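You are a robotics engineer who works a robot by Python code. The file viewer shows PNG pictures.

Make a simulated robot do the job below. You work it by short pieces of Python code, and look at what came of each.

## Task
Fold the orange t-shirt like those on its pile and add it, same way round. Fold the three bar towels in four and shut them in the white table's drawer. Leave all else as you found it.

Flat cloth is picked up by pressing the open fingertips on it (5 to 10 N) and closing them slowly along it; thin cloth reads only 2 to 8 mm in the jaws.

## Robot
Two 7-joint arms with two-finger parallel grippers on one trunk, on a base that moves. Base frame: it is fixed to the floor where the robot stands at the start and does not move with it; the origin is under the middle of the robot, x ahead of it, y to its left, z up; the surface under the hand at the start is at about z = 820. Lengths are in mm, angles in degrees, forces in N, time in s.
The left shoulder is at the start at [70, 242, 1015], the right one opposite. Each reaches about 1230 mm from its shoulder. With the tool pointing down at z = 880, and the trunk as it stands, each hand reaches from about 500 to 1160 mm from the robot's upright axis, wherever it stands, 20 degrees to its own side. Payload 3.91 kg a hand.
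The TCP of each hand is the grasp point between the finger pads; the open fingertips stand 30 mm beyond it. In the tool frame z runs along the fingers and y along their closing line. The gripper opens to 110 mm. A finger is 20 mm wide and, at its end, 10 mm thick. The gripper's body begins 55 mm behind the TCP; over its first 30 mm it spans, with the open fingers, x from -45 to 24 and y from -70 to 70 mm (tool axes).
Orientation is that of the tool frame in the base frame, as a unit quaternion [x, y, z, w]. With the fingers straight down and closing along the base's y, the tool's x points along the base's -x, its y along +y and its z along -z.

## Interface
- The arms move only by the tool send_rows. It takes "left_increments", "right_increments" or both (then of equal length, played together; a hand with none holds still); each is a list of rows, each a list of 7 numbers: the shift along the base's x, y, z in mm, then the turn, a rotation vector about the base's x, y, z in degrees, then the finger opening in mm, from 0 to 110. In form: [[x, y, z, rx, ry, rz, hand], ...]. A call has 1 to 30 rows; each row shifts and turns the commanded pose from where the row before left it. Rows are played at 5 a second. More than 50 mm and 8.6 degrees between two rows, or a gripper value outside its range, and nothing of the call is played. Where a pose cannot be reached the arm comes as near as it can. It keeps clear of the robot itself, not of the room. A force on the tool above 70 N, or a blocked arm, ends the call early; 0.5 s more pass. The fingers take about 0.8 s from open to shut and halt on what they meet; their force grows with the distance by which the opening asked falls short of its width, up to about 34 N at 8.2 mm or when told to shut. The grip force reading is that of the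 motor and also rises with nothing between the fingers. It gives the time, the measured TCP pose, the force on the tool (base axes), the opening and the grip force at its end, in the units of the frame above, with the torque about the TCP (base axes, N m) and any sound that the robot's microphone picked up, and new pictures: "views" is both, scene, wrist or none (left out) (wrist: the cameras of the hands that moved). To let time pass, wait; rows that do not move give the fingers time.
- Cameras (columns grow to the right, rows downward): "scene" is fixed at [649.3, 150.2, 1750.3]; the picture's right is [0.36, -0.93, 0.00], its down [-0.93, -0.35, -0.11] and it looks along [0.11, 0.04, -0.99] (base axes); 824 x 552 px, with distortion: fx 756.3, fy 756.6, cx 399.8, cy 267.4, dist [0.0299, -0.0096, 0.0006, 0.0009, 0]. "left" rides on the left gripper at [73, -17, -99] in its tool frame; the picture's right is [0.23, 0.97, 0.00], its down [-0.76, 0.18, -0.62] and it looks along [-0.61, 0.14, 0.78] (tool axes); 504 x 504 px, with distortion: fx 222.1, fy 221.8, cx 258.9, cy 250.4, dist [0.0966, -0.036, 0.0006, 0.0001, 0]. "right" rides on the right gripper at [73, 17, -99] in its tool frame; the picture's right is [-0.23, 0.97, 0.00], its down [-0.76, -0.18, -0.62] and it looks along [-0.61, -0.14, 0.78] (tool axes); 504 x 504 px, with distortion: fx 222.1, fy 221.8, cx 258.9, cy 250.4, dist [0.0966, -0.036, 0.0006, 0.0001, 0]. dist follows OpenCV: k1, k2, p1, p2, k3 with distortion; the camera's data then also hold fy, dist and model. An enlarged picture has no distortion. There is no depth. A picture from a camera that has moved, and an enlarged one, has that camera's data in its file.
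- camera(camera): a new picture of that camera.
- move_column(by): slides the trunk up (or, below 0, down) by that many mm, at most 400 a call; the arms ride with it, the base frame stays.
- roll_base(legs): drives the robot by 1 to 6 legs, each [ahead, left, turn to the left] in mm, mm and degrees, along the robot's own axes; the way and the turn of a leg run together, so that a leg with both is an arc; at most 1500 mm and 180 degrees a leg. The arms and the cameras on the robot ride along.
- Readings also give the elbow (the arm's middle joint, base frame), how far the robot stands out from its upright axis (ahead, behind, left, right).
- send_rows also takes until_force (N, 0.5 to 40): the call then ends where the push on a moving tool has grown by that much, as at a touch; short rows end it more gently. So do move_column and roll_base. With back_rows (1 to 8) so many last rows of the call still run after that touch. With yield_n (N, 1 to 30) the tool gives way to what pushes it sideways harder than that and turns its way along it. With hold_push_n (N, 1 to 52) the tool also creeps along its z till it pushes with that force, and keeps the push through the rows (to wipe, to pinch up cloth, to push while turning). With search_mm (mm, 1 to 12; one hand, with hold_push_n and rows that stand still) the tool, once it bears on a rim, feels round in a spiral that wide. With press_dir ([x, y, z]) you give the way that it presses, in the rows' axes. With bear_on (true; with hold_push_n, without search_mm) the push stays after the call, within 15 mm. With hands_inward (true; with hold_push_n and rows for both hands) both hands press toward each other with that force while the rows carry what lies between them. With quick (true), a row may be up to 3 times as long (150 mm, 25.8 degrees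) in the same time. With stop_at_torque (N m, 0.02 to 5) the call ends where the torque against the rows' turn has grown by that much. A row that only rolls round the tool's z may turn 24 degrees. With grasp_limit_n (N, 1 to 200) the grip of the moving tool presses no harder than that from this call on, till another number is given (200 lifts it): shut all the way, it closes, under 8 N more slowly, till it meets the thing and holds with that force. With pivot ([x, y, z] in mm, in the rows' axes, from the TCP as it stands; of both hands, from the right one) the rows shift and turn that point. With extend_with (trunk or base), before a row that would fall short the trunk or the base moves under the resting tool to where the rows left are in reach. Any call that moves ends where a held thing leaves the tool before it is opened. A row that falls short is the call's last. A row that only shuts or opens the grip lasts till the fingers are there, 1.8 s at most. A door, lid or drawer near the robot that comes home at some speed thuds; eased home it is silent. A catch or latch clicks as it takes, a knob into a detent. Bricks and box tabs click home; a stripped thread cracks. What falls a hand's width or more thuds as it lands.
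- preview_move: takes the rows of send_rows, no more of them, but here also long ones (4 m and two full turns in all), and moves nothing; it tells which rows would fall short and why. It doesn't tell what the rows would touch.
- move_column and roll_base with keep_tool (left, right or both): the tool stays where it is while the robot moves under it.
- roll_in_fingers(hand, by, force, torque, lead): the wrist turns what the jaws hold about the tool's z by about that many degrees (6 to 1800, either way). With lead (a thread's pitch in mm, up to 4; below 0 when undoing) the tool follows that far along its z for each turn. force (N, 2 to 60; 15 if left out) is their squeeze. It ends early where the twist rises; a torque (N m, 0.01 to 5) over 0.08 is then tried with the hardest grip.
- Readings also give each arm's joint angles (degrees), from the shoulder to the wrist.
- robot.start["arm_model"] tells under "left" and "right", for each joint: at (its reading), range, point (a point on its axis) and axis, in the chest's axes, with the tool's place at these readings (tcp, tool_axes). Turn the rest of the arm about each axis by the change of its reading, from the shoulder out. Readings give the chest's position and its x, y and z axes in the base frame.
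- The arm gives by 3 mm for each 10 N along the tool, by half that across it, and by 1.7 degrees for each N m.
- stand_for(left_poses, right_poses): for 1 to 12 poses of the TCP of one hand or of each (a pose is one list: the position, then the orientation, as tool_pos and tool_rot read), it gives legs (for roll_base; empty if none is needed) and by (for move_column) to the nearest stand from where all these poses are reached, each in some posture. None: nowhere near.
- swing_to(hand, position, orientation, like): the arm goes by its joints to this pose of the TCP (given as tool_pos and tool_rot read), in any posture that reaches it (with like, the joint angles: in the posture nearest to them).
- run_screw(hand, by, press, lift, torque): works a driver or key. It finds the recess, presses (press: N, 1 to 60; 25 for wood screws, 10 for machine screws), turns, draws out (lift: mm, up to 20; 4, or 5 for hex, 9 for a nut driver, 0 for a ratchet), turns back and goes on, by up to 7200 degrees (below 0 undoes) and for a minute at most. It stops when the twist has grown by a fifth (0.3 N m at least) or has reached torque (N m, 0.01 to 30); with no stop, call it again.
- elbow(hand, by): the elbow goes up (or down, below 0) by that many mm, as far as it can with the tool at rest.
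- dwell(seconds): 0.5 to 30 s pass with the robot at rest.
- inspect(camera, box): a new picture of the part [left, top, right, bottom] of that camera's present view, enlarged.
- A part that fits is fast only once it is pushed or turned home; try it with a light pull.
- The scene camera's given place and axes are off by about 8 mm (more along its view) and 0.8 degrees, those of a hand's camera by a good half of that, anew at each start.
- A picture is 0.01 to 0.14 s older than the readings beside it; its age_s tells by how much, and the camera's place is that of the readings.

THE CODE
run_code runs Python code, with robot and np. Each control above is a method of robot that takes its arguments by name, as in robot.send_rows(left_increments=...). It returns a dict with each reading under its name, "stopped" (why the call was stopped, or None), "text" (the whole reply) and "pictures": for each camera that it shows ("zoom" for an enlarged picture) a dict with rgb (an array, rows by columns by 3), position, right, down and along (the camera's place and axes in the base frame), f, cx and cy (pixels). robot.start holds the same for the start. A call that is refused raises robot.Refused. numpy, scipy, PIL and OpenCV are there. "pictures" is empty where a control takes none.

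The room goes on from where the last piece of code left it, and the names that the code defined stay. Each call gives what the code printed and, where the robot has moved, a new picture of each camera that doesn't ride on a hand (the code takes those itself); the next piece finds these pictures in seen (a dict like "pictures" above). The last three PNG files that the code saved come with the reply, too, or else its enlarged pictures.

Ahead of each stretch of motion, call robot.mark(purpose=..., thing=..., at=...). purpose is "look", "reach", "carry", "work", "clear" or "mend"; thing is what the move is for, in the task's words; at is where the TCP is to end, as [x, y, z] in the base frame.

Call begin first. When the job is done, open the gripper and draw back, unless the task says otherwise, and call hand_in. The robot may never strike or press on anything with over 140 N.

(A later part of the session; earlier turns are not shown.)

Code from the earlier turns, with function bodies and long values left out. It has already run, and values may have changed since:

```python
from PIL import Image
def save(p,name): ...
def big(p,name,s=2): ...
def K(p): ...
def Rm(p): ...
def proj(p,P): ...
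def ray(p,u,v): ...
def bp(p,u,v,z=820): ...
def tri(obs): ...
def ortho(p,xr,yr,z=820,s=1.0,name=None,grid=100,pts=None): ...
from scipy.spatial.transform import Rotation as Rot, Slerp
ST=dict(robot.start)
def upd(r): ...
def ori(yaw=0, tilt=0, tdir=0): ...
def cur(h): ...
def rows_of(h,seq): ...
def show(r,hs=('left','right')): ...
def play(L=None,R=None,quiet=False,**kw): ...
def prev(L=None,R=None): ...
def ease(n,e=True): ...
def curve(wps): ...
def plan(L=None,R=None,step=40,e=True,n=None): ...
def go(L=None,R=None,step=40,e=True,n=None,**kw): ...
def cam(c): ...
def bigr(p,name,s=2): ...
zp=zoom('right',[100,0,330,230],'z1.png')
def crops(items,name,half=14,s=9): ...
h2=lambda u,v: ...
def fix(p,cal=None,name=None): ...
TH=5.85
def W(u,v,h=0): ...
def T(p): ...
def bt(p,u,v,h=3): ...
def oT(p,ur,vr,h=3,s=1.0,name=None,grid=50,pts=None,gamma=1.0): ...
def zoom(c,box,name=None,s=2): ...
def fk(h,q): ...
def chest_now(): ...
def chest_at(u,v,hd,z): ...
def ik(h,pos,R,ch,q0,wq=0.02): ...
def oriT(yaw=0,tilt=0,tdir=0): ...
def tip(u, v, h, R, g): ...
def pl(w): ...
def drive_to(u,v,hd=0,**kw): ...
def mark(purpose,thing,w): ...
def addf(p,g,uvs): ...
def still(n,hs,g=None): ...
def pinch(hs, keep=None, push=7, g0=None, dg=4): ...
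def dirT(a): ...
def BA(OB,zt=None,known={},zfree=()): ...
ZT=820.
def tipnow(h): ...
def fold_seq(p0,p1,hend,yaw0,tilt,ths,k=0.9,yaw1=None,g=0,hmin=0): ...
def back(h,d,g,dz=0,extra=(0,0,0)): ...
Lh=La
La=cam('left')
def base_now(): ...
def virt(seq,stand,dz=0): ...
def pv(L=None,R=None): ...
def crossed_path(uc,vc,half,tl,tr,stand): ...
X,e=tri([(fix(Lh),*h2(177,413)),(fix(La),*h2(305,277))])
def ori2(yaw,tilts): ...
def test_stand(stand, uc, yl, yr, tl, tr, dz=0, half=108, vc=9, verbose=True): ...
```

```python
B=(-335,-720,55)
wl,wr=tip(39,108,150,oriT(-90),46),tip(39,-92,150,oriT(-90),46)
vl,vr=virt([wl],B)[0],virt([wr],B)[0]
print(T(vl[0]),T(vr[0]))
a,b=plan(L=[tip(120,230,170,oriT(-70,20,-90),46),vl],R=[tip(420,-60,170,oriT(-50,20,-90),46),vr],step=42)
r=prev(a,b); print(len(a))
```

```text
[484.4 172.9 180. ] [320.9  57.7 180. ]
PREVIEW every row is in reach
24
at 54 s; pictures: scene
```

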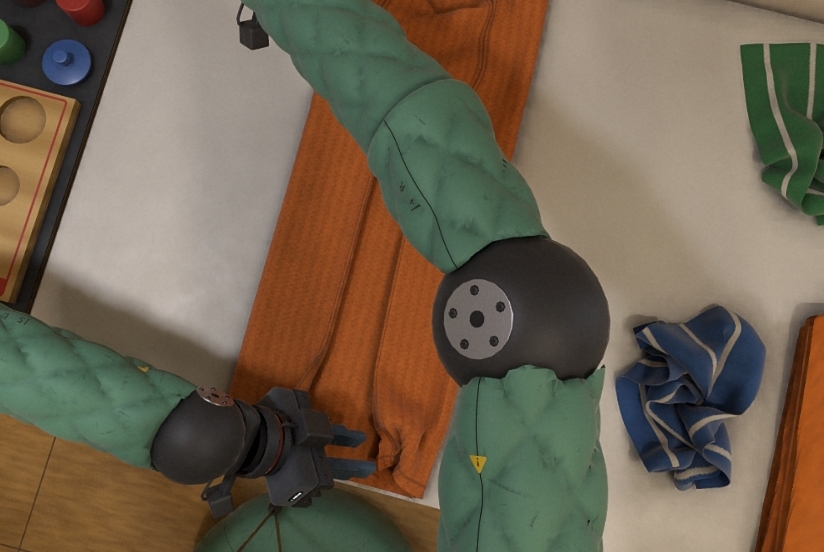

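```python
mark('reach','orange t-shirt, hem',wl)
play(a,b,quiet=True)
Lc=cam('left'); 
r=drive_to(*B); show(r)
La=cam('left');Ra=cam('right'); S3=cam('scene')
oT(S3,(-100,750),(-450,450),s=1.1,name='o1.png'); big(Lc,'L.png'); big(Ra,'R.png')
print(tipnow('left'),tipnow('right'))
```

```text
leg [-279.58074079483686, -700.504688810572, 54.94999999999999] now [-341.5 -719.2    0. ] 54.85 None
t 63.9 stopped None
  left [515.0, 283.4, 1000.2] F [0.2, -0.1, 0.3] open 47.2 gf 0.0 J [106.0, 32.2, -116.6, 85.5, 105.0, -73.4, -97.4] elb [47.0, 130.0, 1331.0]
  right [536.9, 82.4, 999.4] F [0.2, -0.1, -0.3] open 46.8 gf 0.0 J [114.0, 17.2, -121.5, 102.2, -70.8, 63.5, 38.9] elb [823.0, -274.0, 1411.0]
  >> cut short: leg 1
[ 37.2 112.2 150.2] [ 38.6 -90.3 149.4]
at 64 s; pictures: scene, o1.png, L.png, R.png
```

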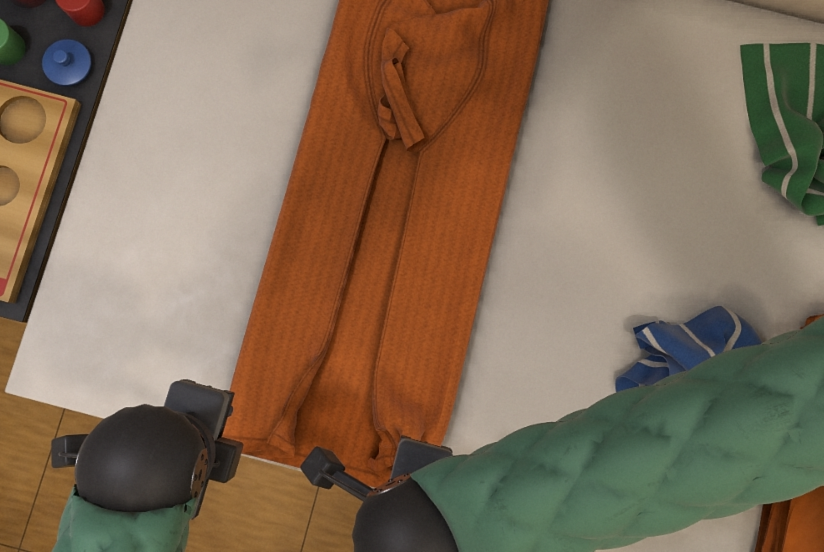

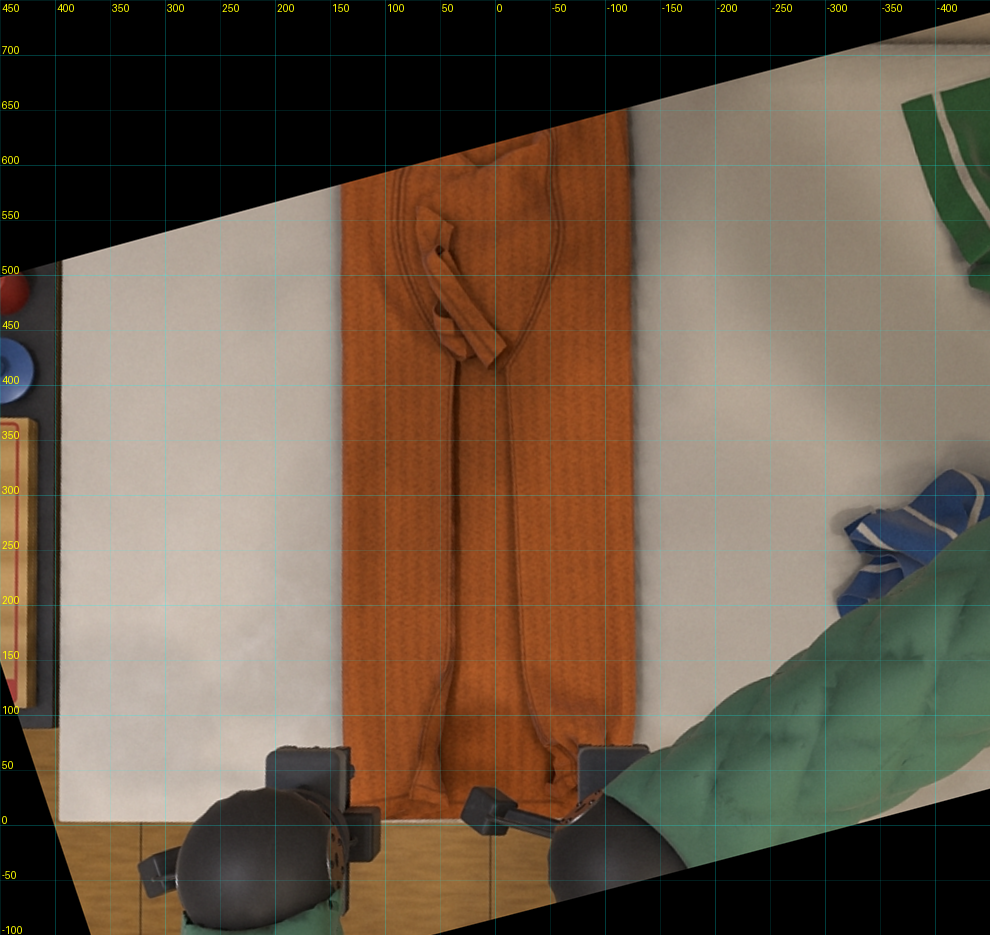

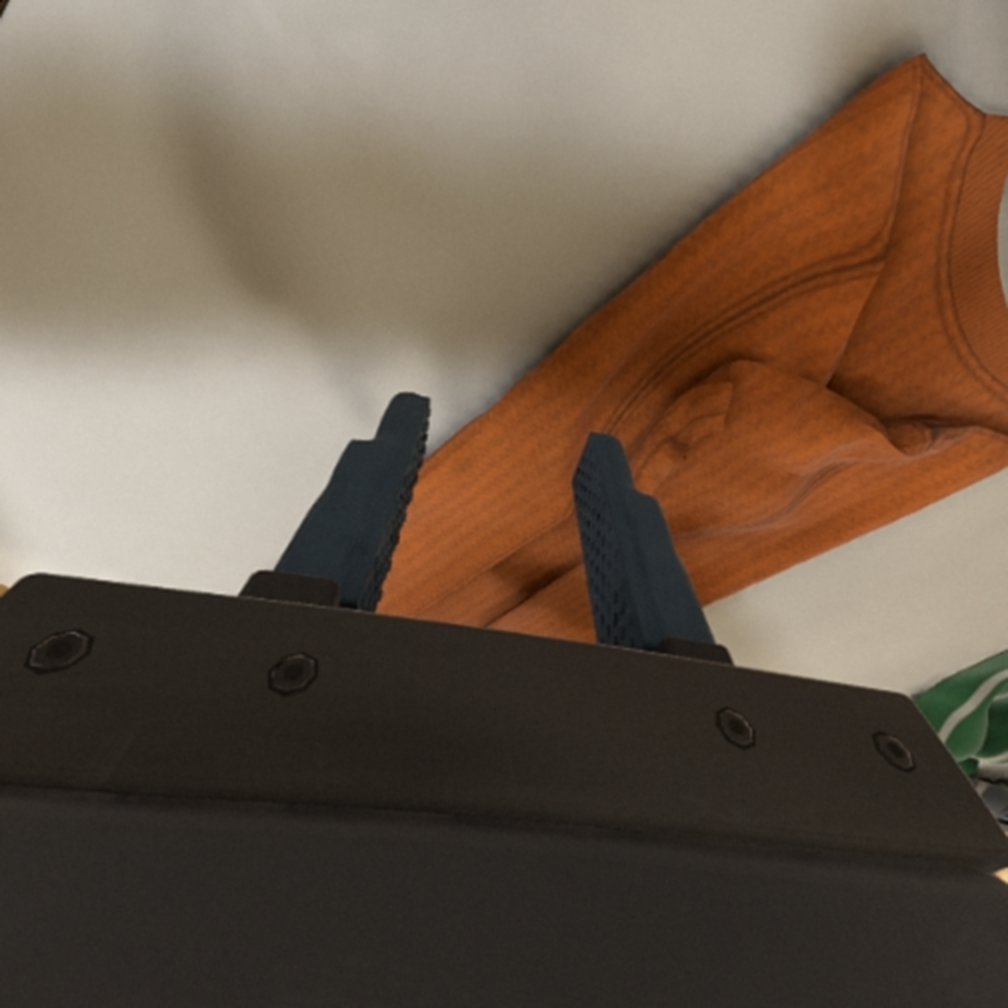

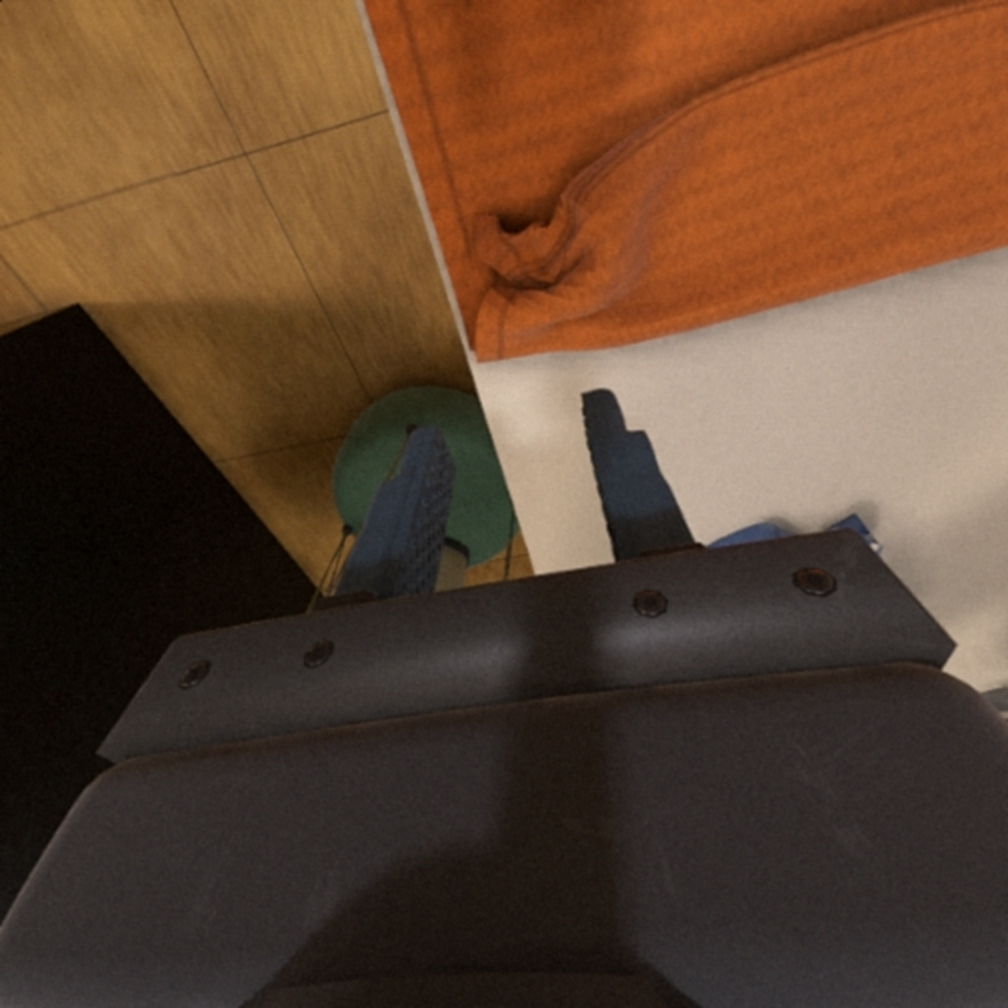

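```python
print(r['text']); print({k:v for k,v in r.items() if k not in('text','pictures')})
for uv in[(80,305),(0,337),(320,597),(420,480),(420,387),(335,480)]: print(uv,[T(bp(fix(Ra),*h2(*uv),z))[:2] for z in(0,300,800)])
z1=zoom('right',[0,100,300,400],'z1.png'); big(La,'L.png')
im=(255*(np.asarray(z1['rgb'])/255.)**0.5).astype(np.uint8); Image.fromarray(im).resize((1008,1008)).save('z1.png')
```

```text
clock: 63.9
left_tool_pos: [515.0, 283.4, 1000.2]
left_tool_rot: [0.674, 0.739, 0.0, 0.0]
left_force: [0.2, -0.1, 0.3]
left_torque: [0.01, 0.03, 0.0]
left_opening: 47.2
left_grasp_force: 0.0
left_joint angles: [106.0, 32.2, -116.6, 85.5, 105.0, -73.4, -97.4]
left_elbow: [47.0, 130.0, 1331.0]
right_tool_pos: [536.9, 82.4, 999.4]
right_tool_rot: [0.67, 0.743, -0.002, 0.004]
right_force: [0.2, -0.1, -0.3]
right_torque: [0.0, 0.01, 0.01]
right_opening: 46.8
right_grasp_force: 0.0
right_joint angles: [114.0, 17.2, -121.5, 102.2, -70.8, 63.5, 38.9]
right_elbow: [823.0, -274.0, 1411.0]
trunk travel left (down, up): [-661.0, 279.0]
robot x, y, heading: [223.0, -582.3, 60.7]
stands out: [970.0, 270.0, 600.0, 460.0]
chest position: [231.1, -567.1, 1214.8]
chest axes: [[0.4892, 0.8721, -0.0112], [-0.8721, 0.4893, -0.0011], [0.0045, 0.0103, 0.9999]]
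cut short: leg 1
{'stopped': None, 'clock': 63.9, 'left_tool_pos': [515.0, 283.4, 1000.2], 'left_tool_rot': [0.674, 0.739, 0.0, 0.0], 'left_force': [0.2, -0.1, 0.3], 'left_torque': [0.01, 0.03, 0.0], 'left_opening': 47.2, 'left_grasp_force': 0.0, 'left_joint angles': [106.0, 32.2, -116.6, 85.5, 105.0, -73.4, -97.4], 'left_elbow': [47.0, 130.0, 1331.0], 'right_tool_pos': [536.9, 82.4, 999.4], 'right_tool_rot': [0.67, 0.743, -0.002, 0.004], 'right_force': [0.2, -0.1, -0.3], 'right_torque': [0.0, 0.01, 0.01], 'right_opening': 46.8, 'right_grasp_force': 0.0, 'right_joint angles': [114.0, 17.2, -121.5, 102.2, -70.8, 63.5, 38.9], 'right_elbow': [823.0, -274.0, 1411.0], 'trunk travel left (down, up)': [-661.0, 279.0], 'robot x, y, heading': [223.0, -582.3, 60.7], 'stands out': [970.0, 270.0, 600.0, 460.0], 'chest position': [231.1, -567.1, 1214.8], 'chest axes': [[0.4892, 0.8721, -0.0112], [-0.8721, 0.4893, -0.0011], [0.0045, 0.0103, 0.9999]], 'cut short': 'leg 1'}
(80, 305) [array([-959.6, -127.5]), array([-683.1,  -97. ]), array([-222.3,  -46.2])]
(0, 337) [array([-1193.3,  -147.5]), array([-853.1, -111.6]), array([-286.2,  -51.7])]
(320, 597) [array([ -978.5, -1201.1]), array([-696.8, -878.2]), array([-227.4, -340. ])]
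(420, 480) [array([-412.5, -760.9]), array([-285. , -557.9]), array([ -72.5, -219.6])]
(420, 387) [array([-300.3, -472.7]), array([-203.4, -348.2]), array([ -41.8, -140.7])]
(335, 480) [array([-660.3, -701.8]), array([-465.3, -514.9]), array([-140.3, -203.4])]
at 64 s; pictures: L.png, z1.png
```

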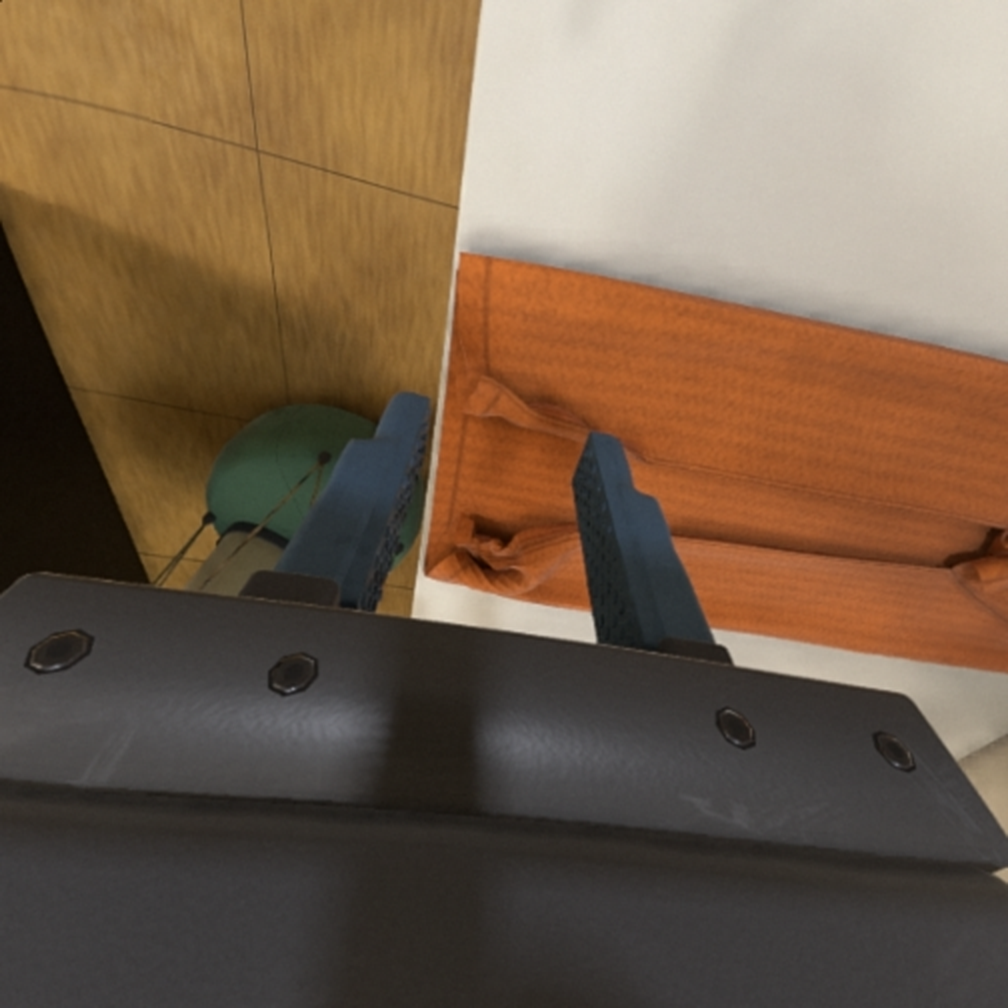

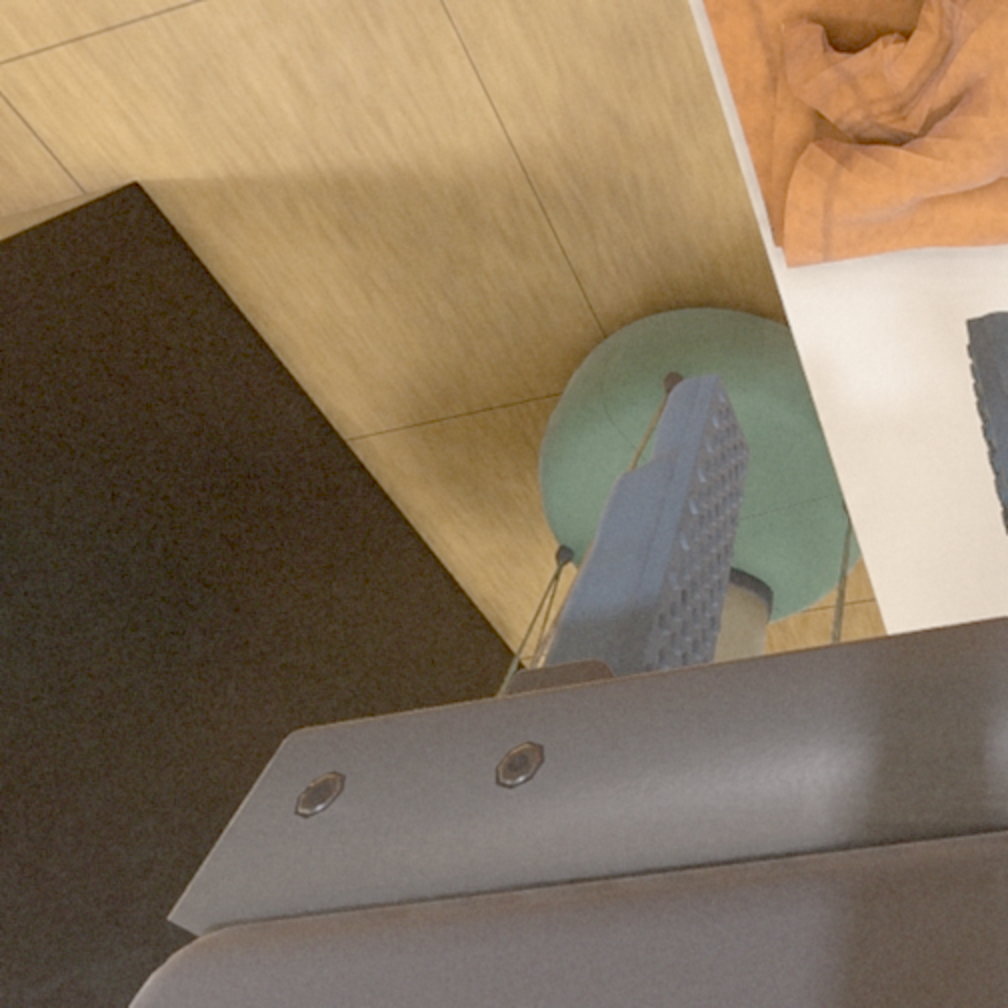

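```python
wl,wr=tip(43,113,13,oriT(-90),46),tip(43,-98,13,oriT(-90),46)
mark('reach','orange t-shirt, hem',tip(43,113,5,oriT(-90),46))
go(L=[wl],R=[wr],step=40,quiet=True)
r=upd(robot.send_rows(**still(5,('left','right')),hold_push_n=8)); show(r); print(tipnow('left'),tipnow('right'))
mark('work','orange t-shirt: pinch hem',cur('left')[0])
pinch(('left','right'),push=8,dg=5)
z1=zoom('left',[150,110,370,330],'z1.png'); z2=zoom('right',[150,110,370,330],'z2.png')
print(tipnow('left'),tipnow('right'))
```

```text
t 68.2 stopped None
  left [521.2, 284.1, 855.0] F [0.3, -0.3, 7.8] open 44.1 gf 0.6 J [96.5, 29.6, -118.8, 81.4, 100.0, -65.7, -96.6] elb [78.0, 140.0, 1253.0]
  right [542.6, 74.1, 854.8] F [0.0, -0.7, 6.4] open 46.0 gf 0.1 J [105.0, 15.1, -127.3, 100.6, -80.5, 55.0, 42.6] elb [823.0, -241.0, 1331.0]
  >> left joints allow a turn about the tool's z of: [70.0, -280.0] | right joints allow a turn about the tool's z of: [140.0, -210.0]
[ 43.4 112.1   5. ] [ 43.3 -98.7   4.8]
t 75.1 stopped None
  left [522.0, 284.6, 855.2] F [1.4, -0.7, 8.2] open 9.0 gf 9.5 J [96.4, 29.6, -118.5, 81.3, 99.9, -65.6, -96.6] elb [78.0, 140.0, 1252.0]
  right [542.7, 74.3, 854.6] F [1.3, 1.3, 8.2] open 8.2 gf 6.0 J [105.0, 15.1, -127.2, 100.5, -80.6, 55.1, 42.6] elb [823.0, -241.0, 1331.0]
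  >> left joints allow a turn about the tool's z of: [70.0, -280.0] | right joints allow a turn about the tool's z of: [140.0, -210.0]
[ 44.3 112.6   5.2] [ 43.5 -98.5   4.6]
at 75 s; pictures: scene, z1.png, z2.png
```

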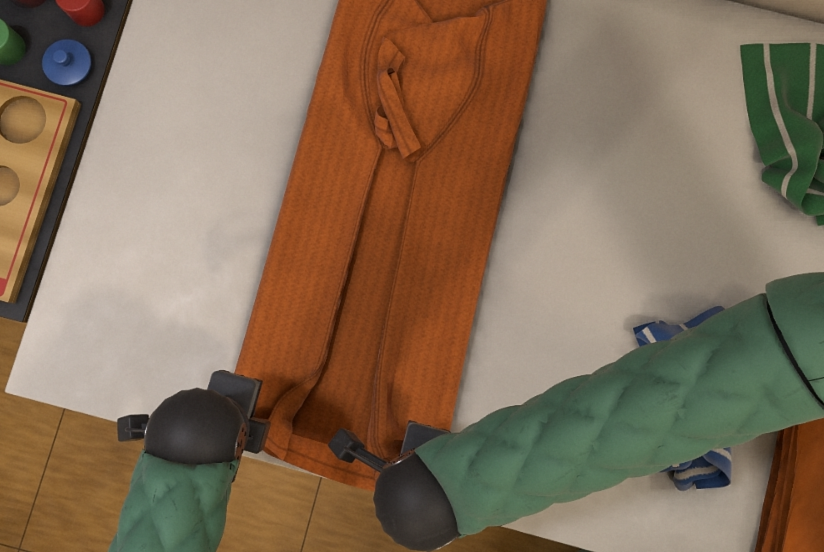

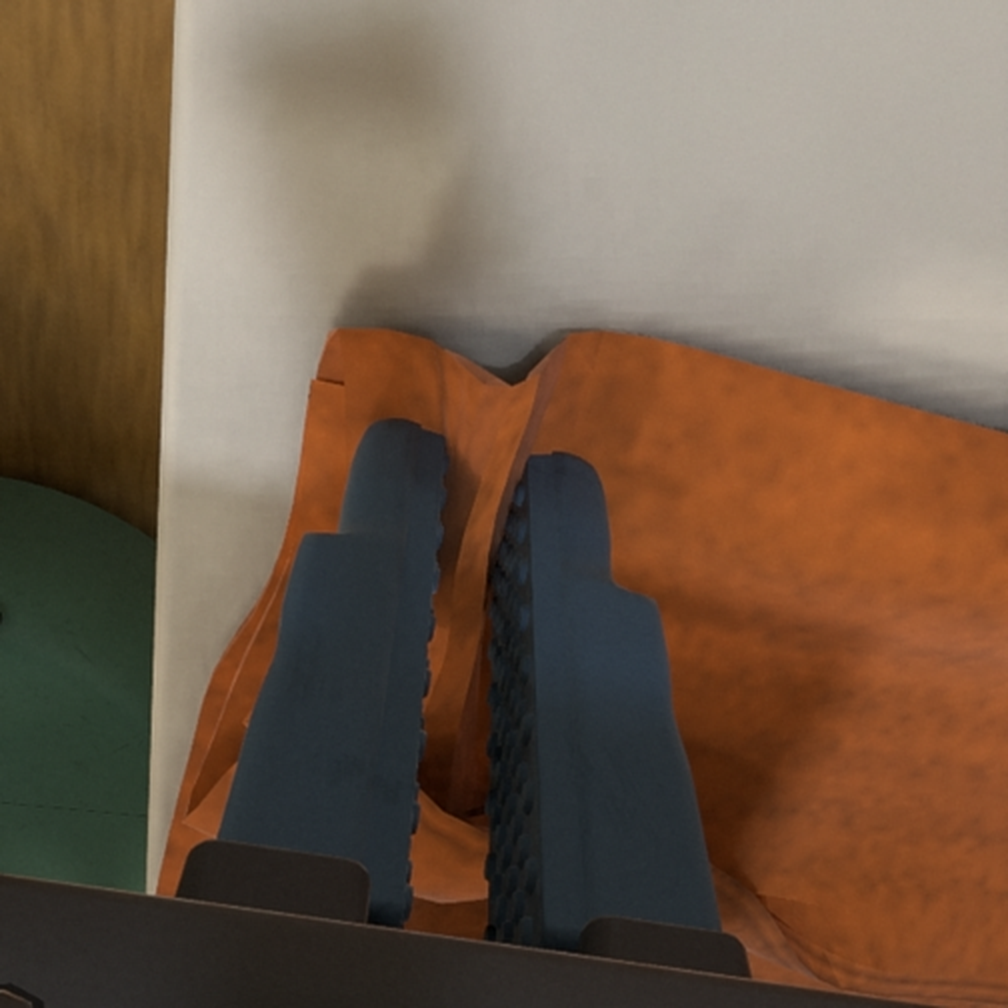

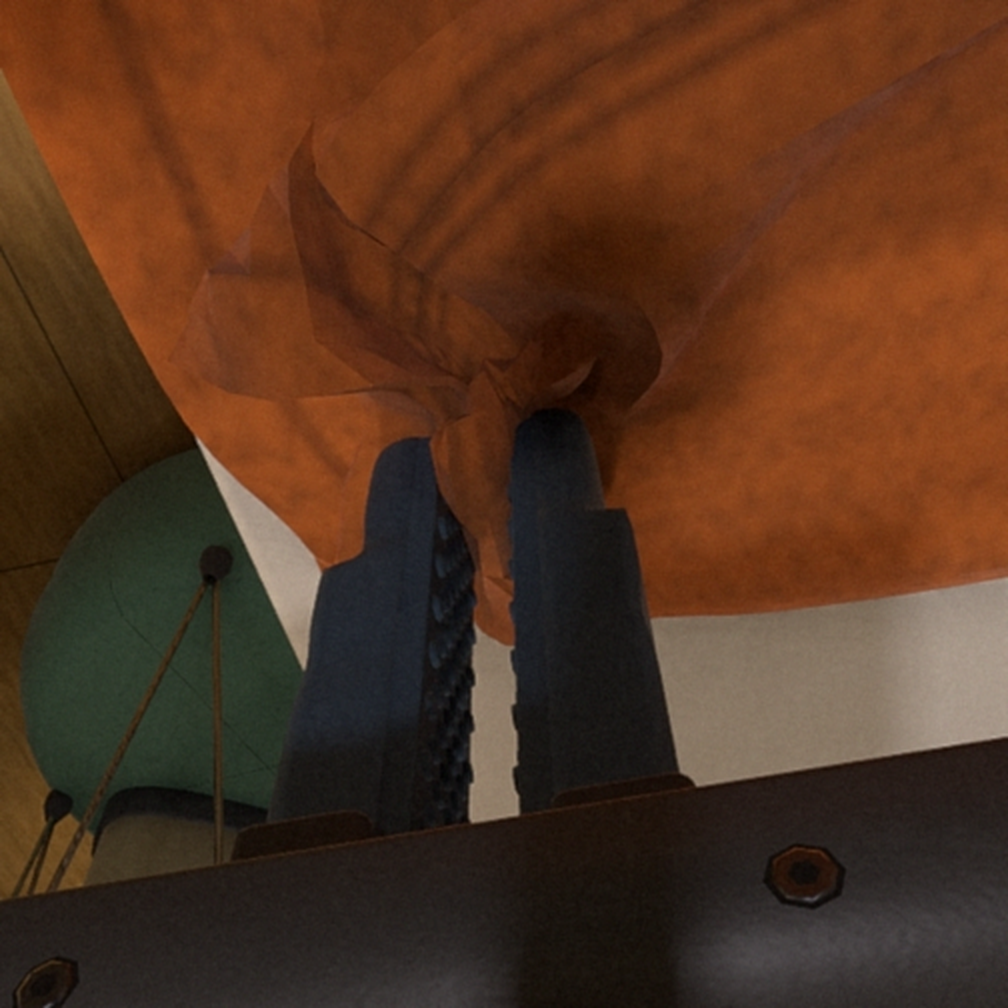

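```python
wl=[tip(10,112,45,oriT(-90),0),tip(-100,112,80,oriT(-90,8,0),0),tip(-215,112,110,oriT(-90,15,0),0)]
wr=[tip(10,-98,45,oriT(-90),0),tip(-100,-98,80,oriT(-90,8,0),0),tip(-215,-98,110,oriT(-90,15,0),0)]
a,b=plan(L=wl,R=wr,step=30)
r=prev(a,b)
if 'every row' in r['text']:
    mark('work','orange t-shirt: fold in half',wl[-1])
    play(a,b)
    S3=cam('scene'); oT(S3,(-300,650),(-450,450),s=1.1,name='o1.png'); La=cam('left');Ra=cam('right'); big(La,'L.png'); big(Ra,'R.png')
```

```text
PREVIEW every row is in reach
t 77.9 stopped None
  left [255.9, 256.1, 955.4] F [0.3, 0.2, -0.3] open 8.2 gf 7.3 J [107.8, 64.5, -119.5, 109.6, 95.6, -60.2, -103.1] elb [-240.0, 55.0, 1276.0]
  right [277.7, 47.4, 955.9] F [0.4, -0.2, -0.3] open 4.7 gf 33.7 J [115.3, -9.4, -119.0, 101.8, -75.4, 68.2, 66.3] elb [604.0, -155.0, 1422.0]
  >> left joints allow a turn about the tool's z of: [60.0, -280.0] | right joints allow a turn about the tool's z of: [110.0, -240.0]
at 78 s; pictures: scene, o1.png, L.png, R.png
```

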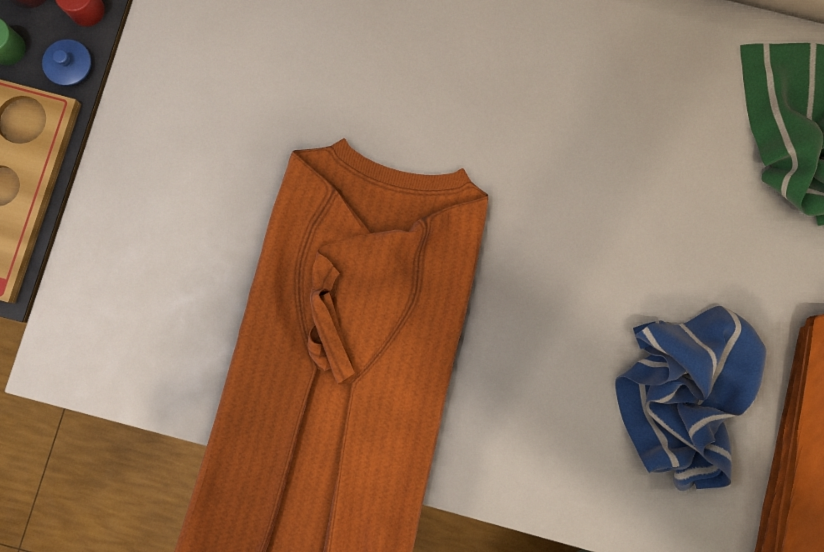

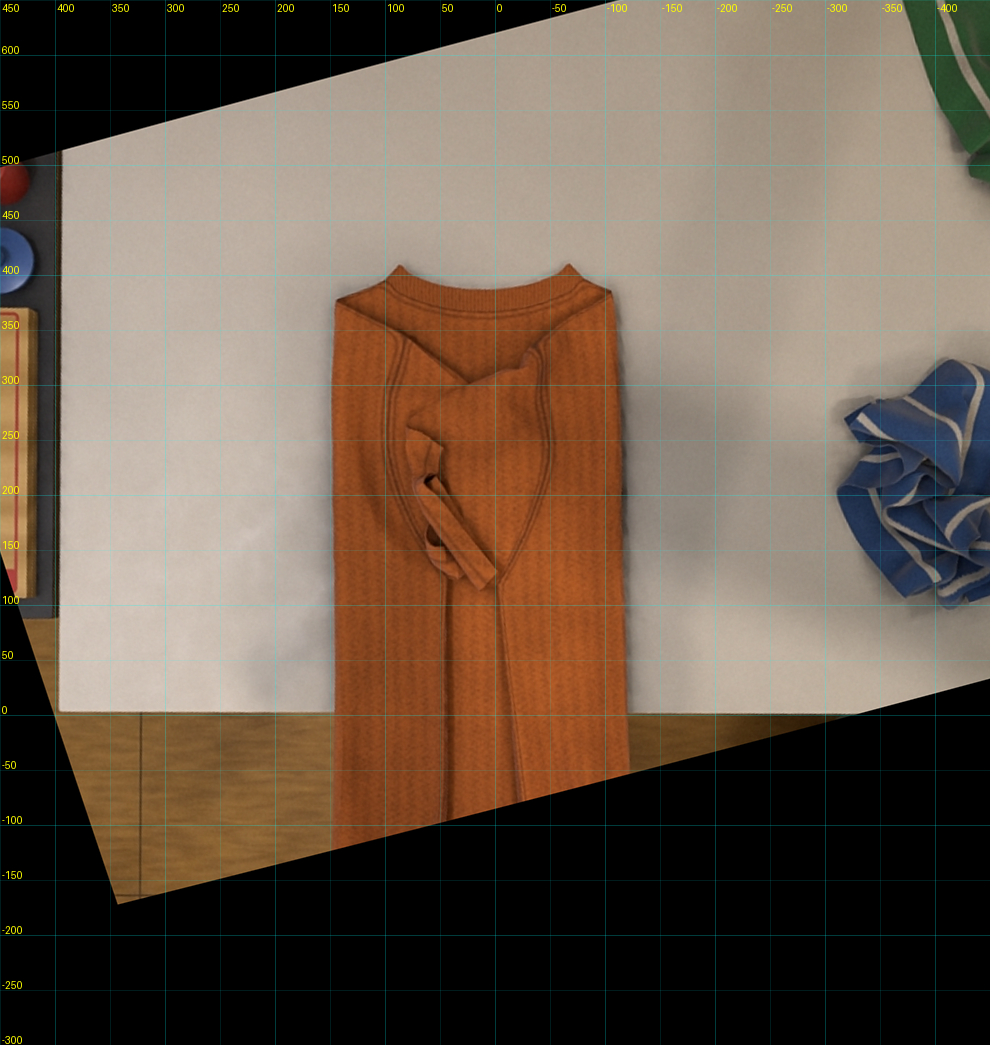

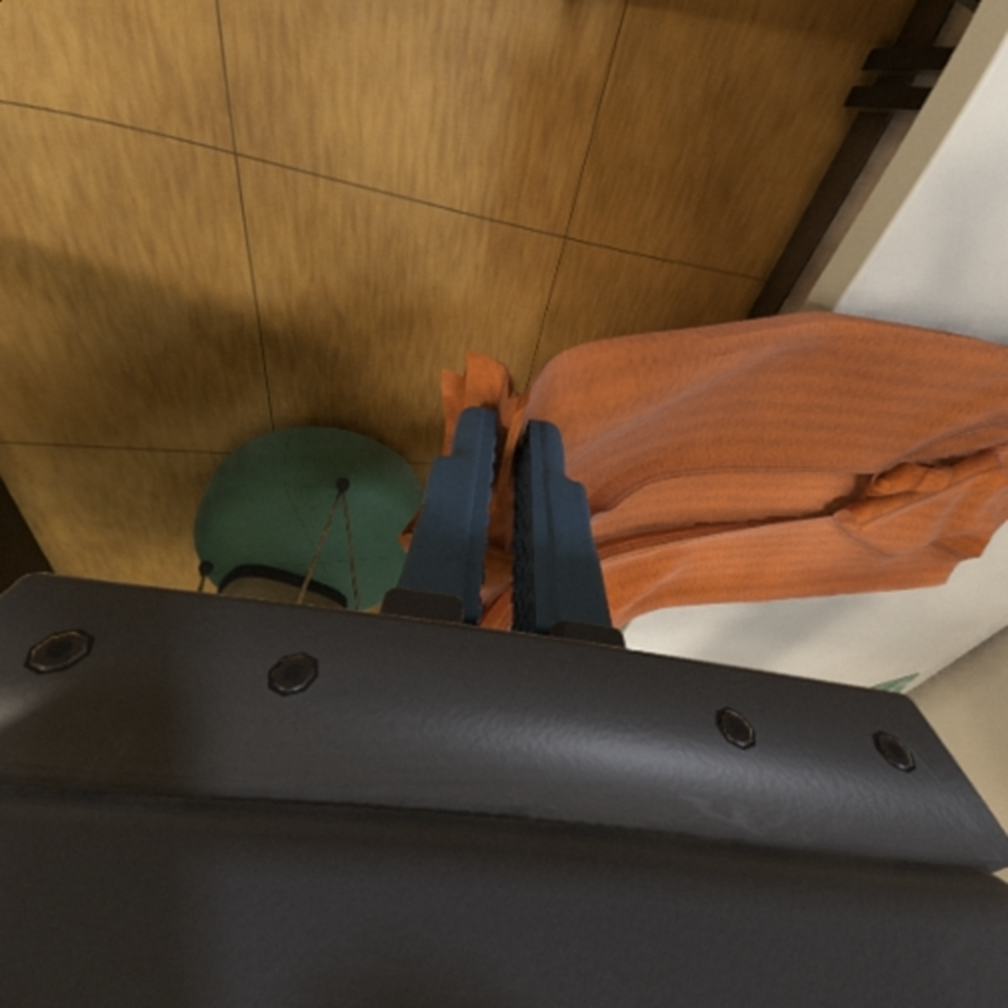

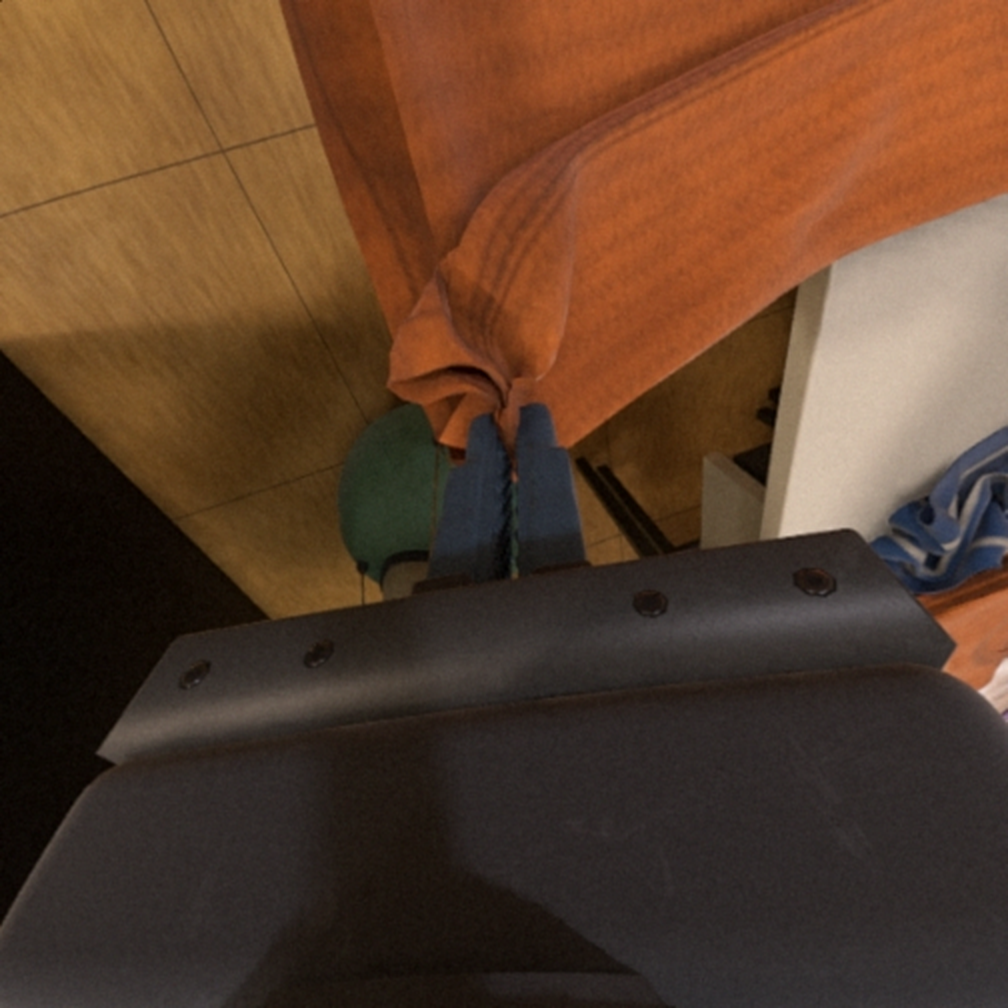

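```python
def arc(v0,v1):
    out=[]
    for (u,h,t,f) in[(-150,190,15,.15),(-55,250,12,.3),(50,262,10,.5),(150,215,12,.7),(245,130,15,.9),(318,32,20,1)]:
        out.append(tip(u,v0+(v1-v0)*f,h,oriT(-90,t,20),0))
    return out
wl,wr=arc(112,121),arc(-98,-88)
a,b=plan(L=wl,R=wr,step=36)
r=prev(a,b)
if 'every row' in r['text']:
    mark('work','orange t-shirt: fold in half',wl[-1])
    play(a,b)
    S3=cam('scene'); oT(S3,(-100,650),(-450,450),s=1.1,h=10,name='o1.png'); La=cam('left');Ra=cam('right'); big(La,'L.png'); big(Ra,'R.png')
```

```text
PREVIEW every row is in reach
t 83.8 stopped None
  left [785.5, 315.2, 880.1] F [-0.5, -0.1, 0.5] open 8.2 gf 7.0 J [90.5, 8.4, -111.4, 53.2, 99.5, -53.2, -100.6] elb [274.0, 93.0, 1206.0]
  right [805.1, 108.3, 879.4] F [-0.4, -0.3, 0.2] open 4.7 gf 33.0 J [104.0, 28.7, -126.9, 93.2, -101.3, 62.6, 33.6] elb [910.0, -333.0, 1312.0]
  >> left joints allow a turn about the tool's z of: [70.0, -280.0] | right joints allow a turn about the tool's z of: [140.0, -200.0]
at 84 s; pictures: scene, o1.png, L.png, R.png
```

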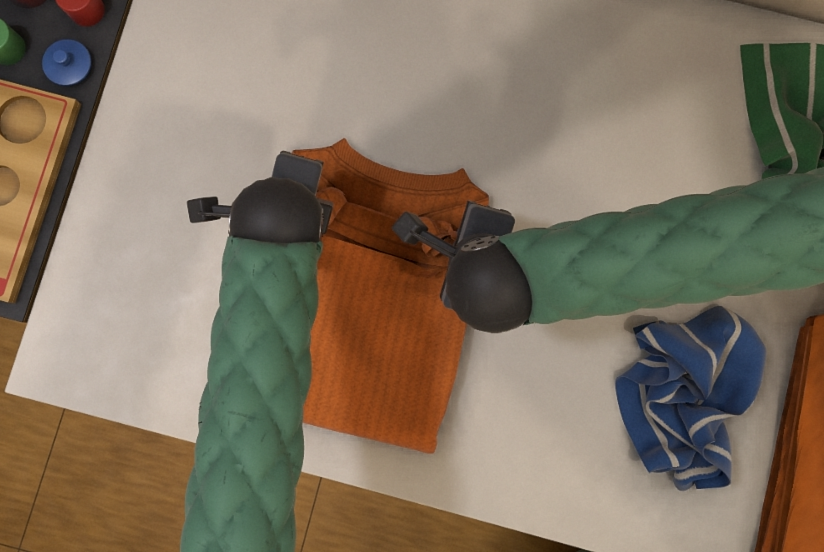

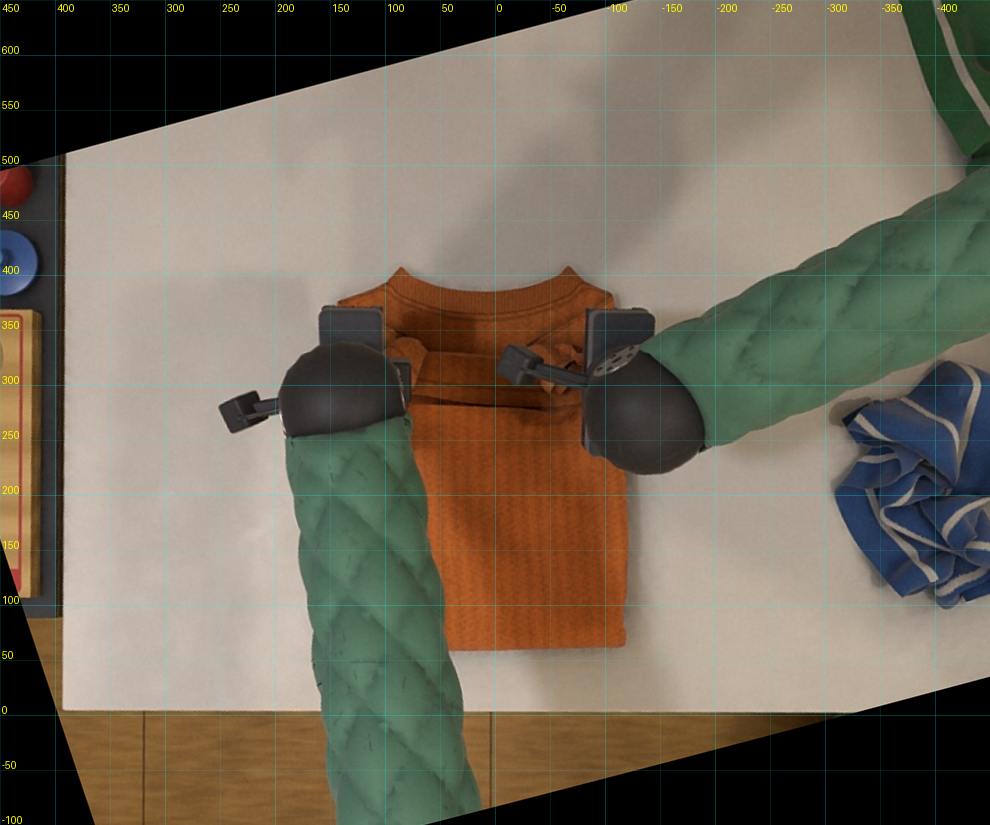

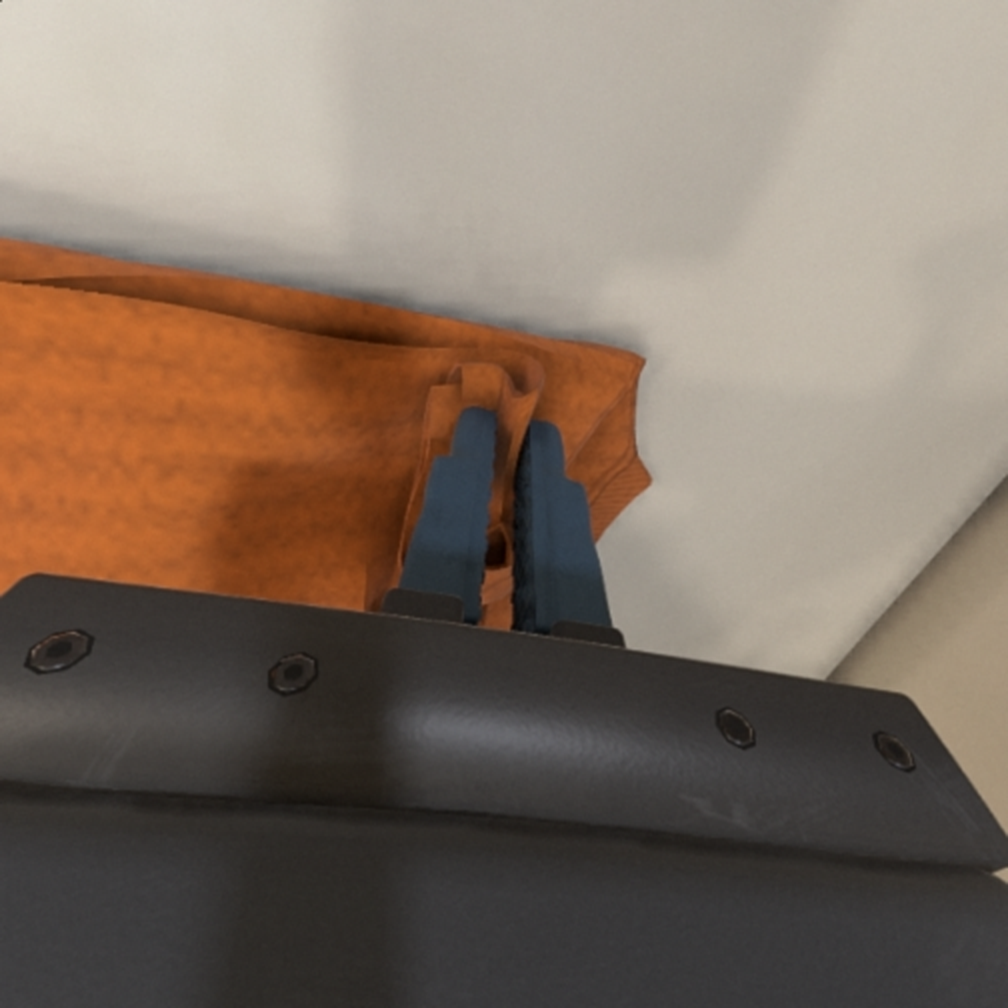

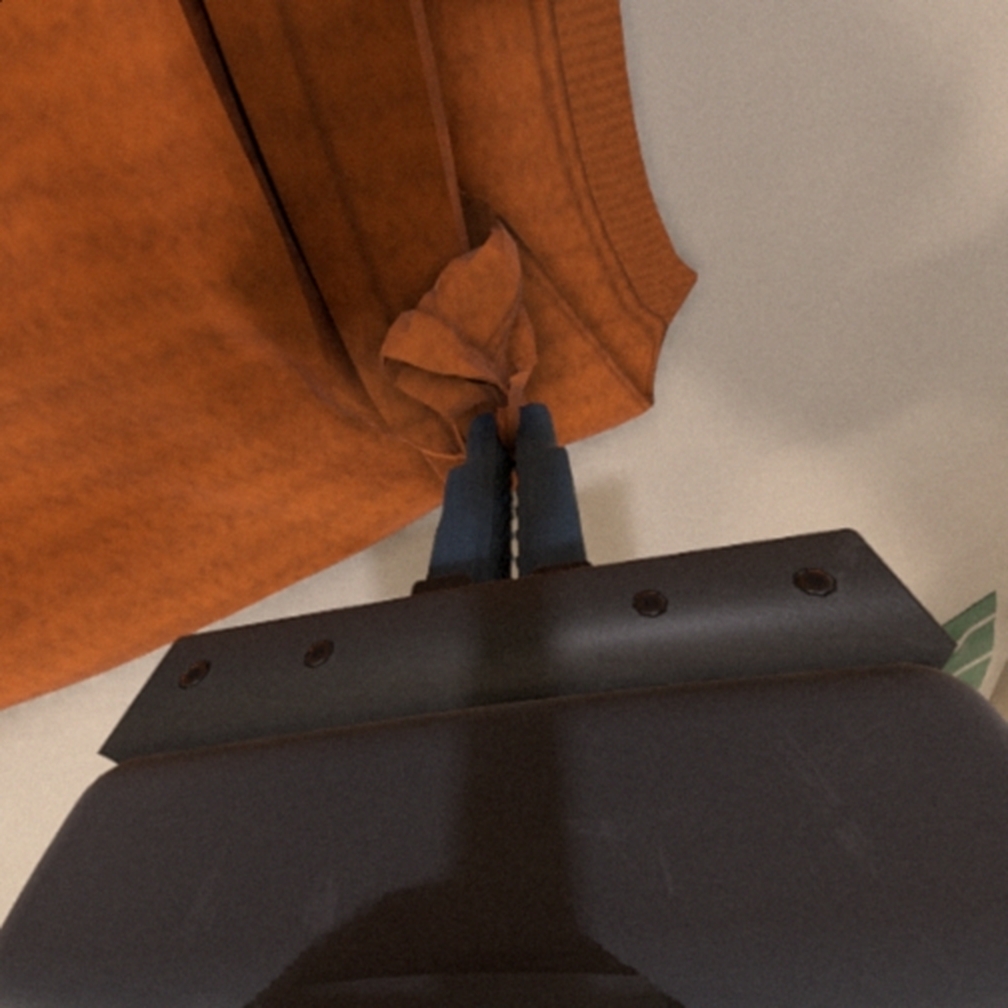

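```python
mark('clear','orange t-shirt',tip(340,121,100,oriT(-90,20,20),40))
def rel(v): return [tip(318,v,32,oriT(-90,20,20),20),tip(320,v,35,oriT(-90,20,20),34),tip(328,v,50,oriT(-90,20,20),36),tip(335,v,75,oriT(-90,20,20),36),tip(330,v,105,oriT(-90,20,20),40)]
play(rel(121),rel(-88))
S3=cam('scene'); oT(S3,(-100,650),(-450,450),s=1.1,h=10,name='o1.png'); La=cam('left');Ra=cam('right'); big(La,'L.png'); big(Ra,'R.png')
sh=lambda s:' / '.join(';'.join(x.split(';')[:2])[:170] for x in s.split('\n'))
def cross_seq(cl,cr,yl,yr,tl,tr,h=90):
    c=(np.array(cl)+cr)/2; half=np.linalg.norm(np.array(cl)-cr)/2
    L2=[];R2=[]
    for ang,cc in ((160,(260,15)),(130,(200,10)),(100,(150,10)),(75,(110,10)),(50,c),(35,c),(20,c),(10,c),(0,c)):
        d=np.array([np.sin(np.radians(ang)),np.cos(np.radians(ang))]); k=max(0,1-ang/90); cc=np.array(cc,float); f=ang/180
        L2.append(tip(*(cc-half*d),h,ori2(yl+(-90-yl)*f,[(t*k,dd) for t,dd in tl]),50)); R2.append(tip(*(cc+half*d),h,ori2(yr+(-90-yr)*f,[(t*k,dd) for t,dd in tr]),50))
    return L2,R2
for yl,yr,tl,tr in[(135,45,[(13,45)],[(13,-45)]),(-45,45,[(13,45)],[(13,-45)]),(90,45,[(13,0)],[(13,-45)]),(90,90,[(13,0)],[(13,0)]),(90,70,[(13,0)],[(13,-20)]),(-45,-135,[(13,45)],[(13,-45)])]:
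    L2,R2=cross_seq((75,-103),(75,131),yl,yr,tl,tr)
    for h in(5,100,200):
        L2.append(tip(75,-103,h,ori2(yl,tl),50)); R2.append(tip(75,131,h,ori2(yr,tr),50))
    print(yl,yr,sh(pv(L2,R2)))
```

```text
t 86.0 stopped None
  left [795.9, 318.1, 953.2] F [0.1, 0.1, 0.1] open 39.8 gf 0.1 J [94.2, 8.2, -109.5, 53.0, 101.8, -57.2, -100.9] elb [275.0, 92.0, 1243.0]
  right [817.2, 109.8, 953.9] F [0.0, -0.4, -0.1] open 40.2 gf 0.1 J [108.5, 30.8, -124.9, 94.1, -96.7, 65.5, 29.3] elb [916.0, -357.0, 1348.0]
  >> left joints allow a turn about the tool's z of: [70.0, -280.0] | right joints allow a turn about the tool's z of: [140.0, -200.0]
135 45 every row is in reach
-45 45 every row is in reach
90 45 every row is in reach
90 90 every row is in reach
90 70 every row is in reach
-45 -135 every row is in reach
at 86 s; pictures: scene, o1.png, L.png, R.png
```

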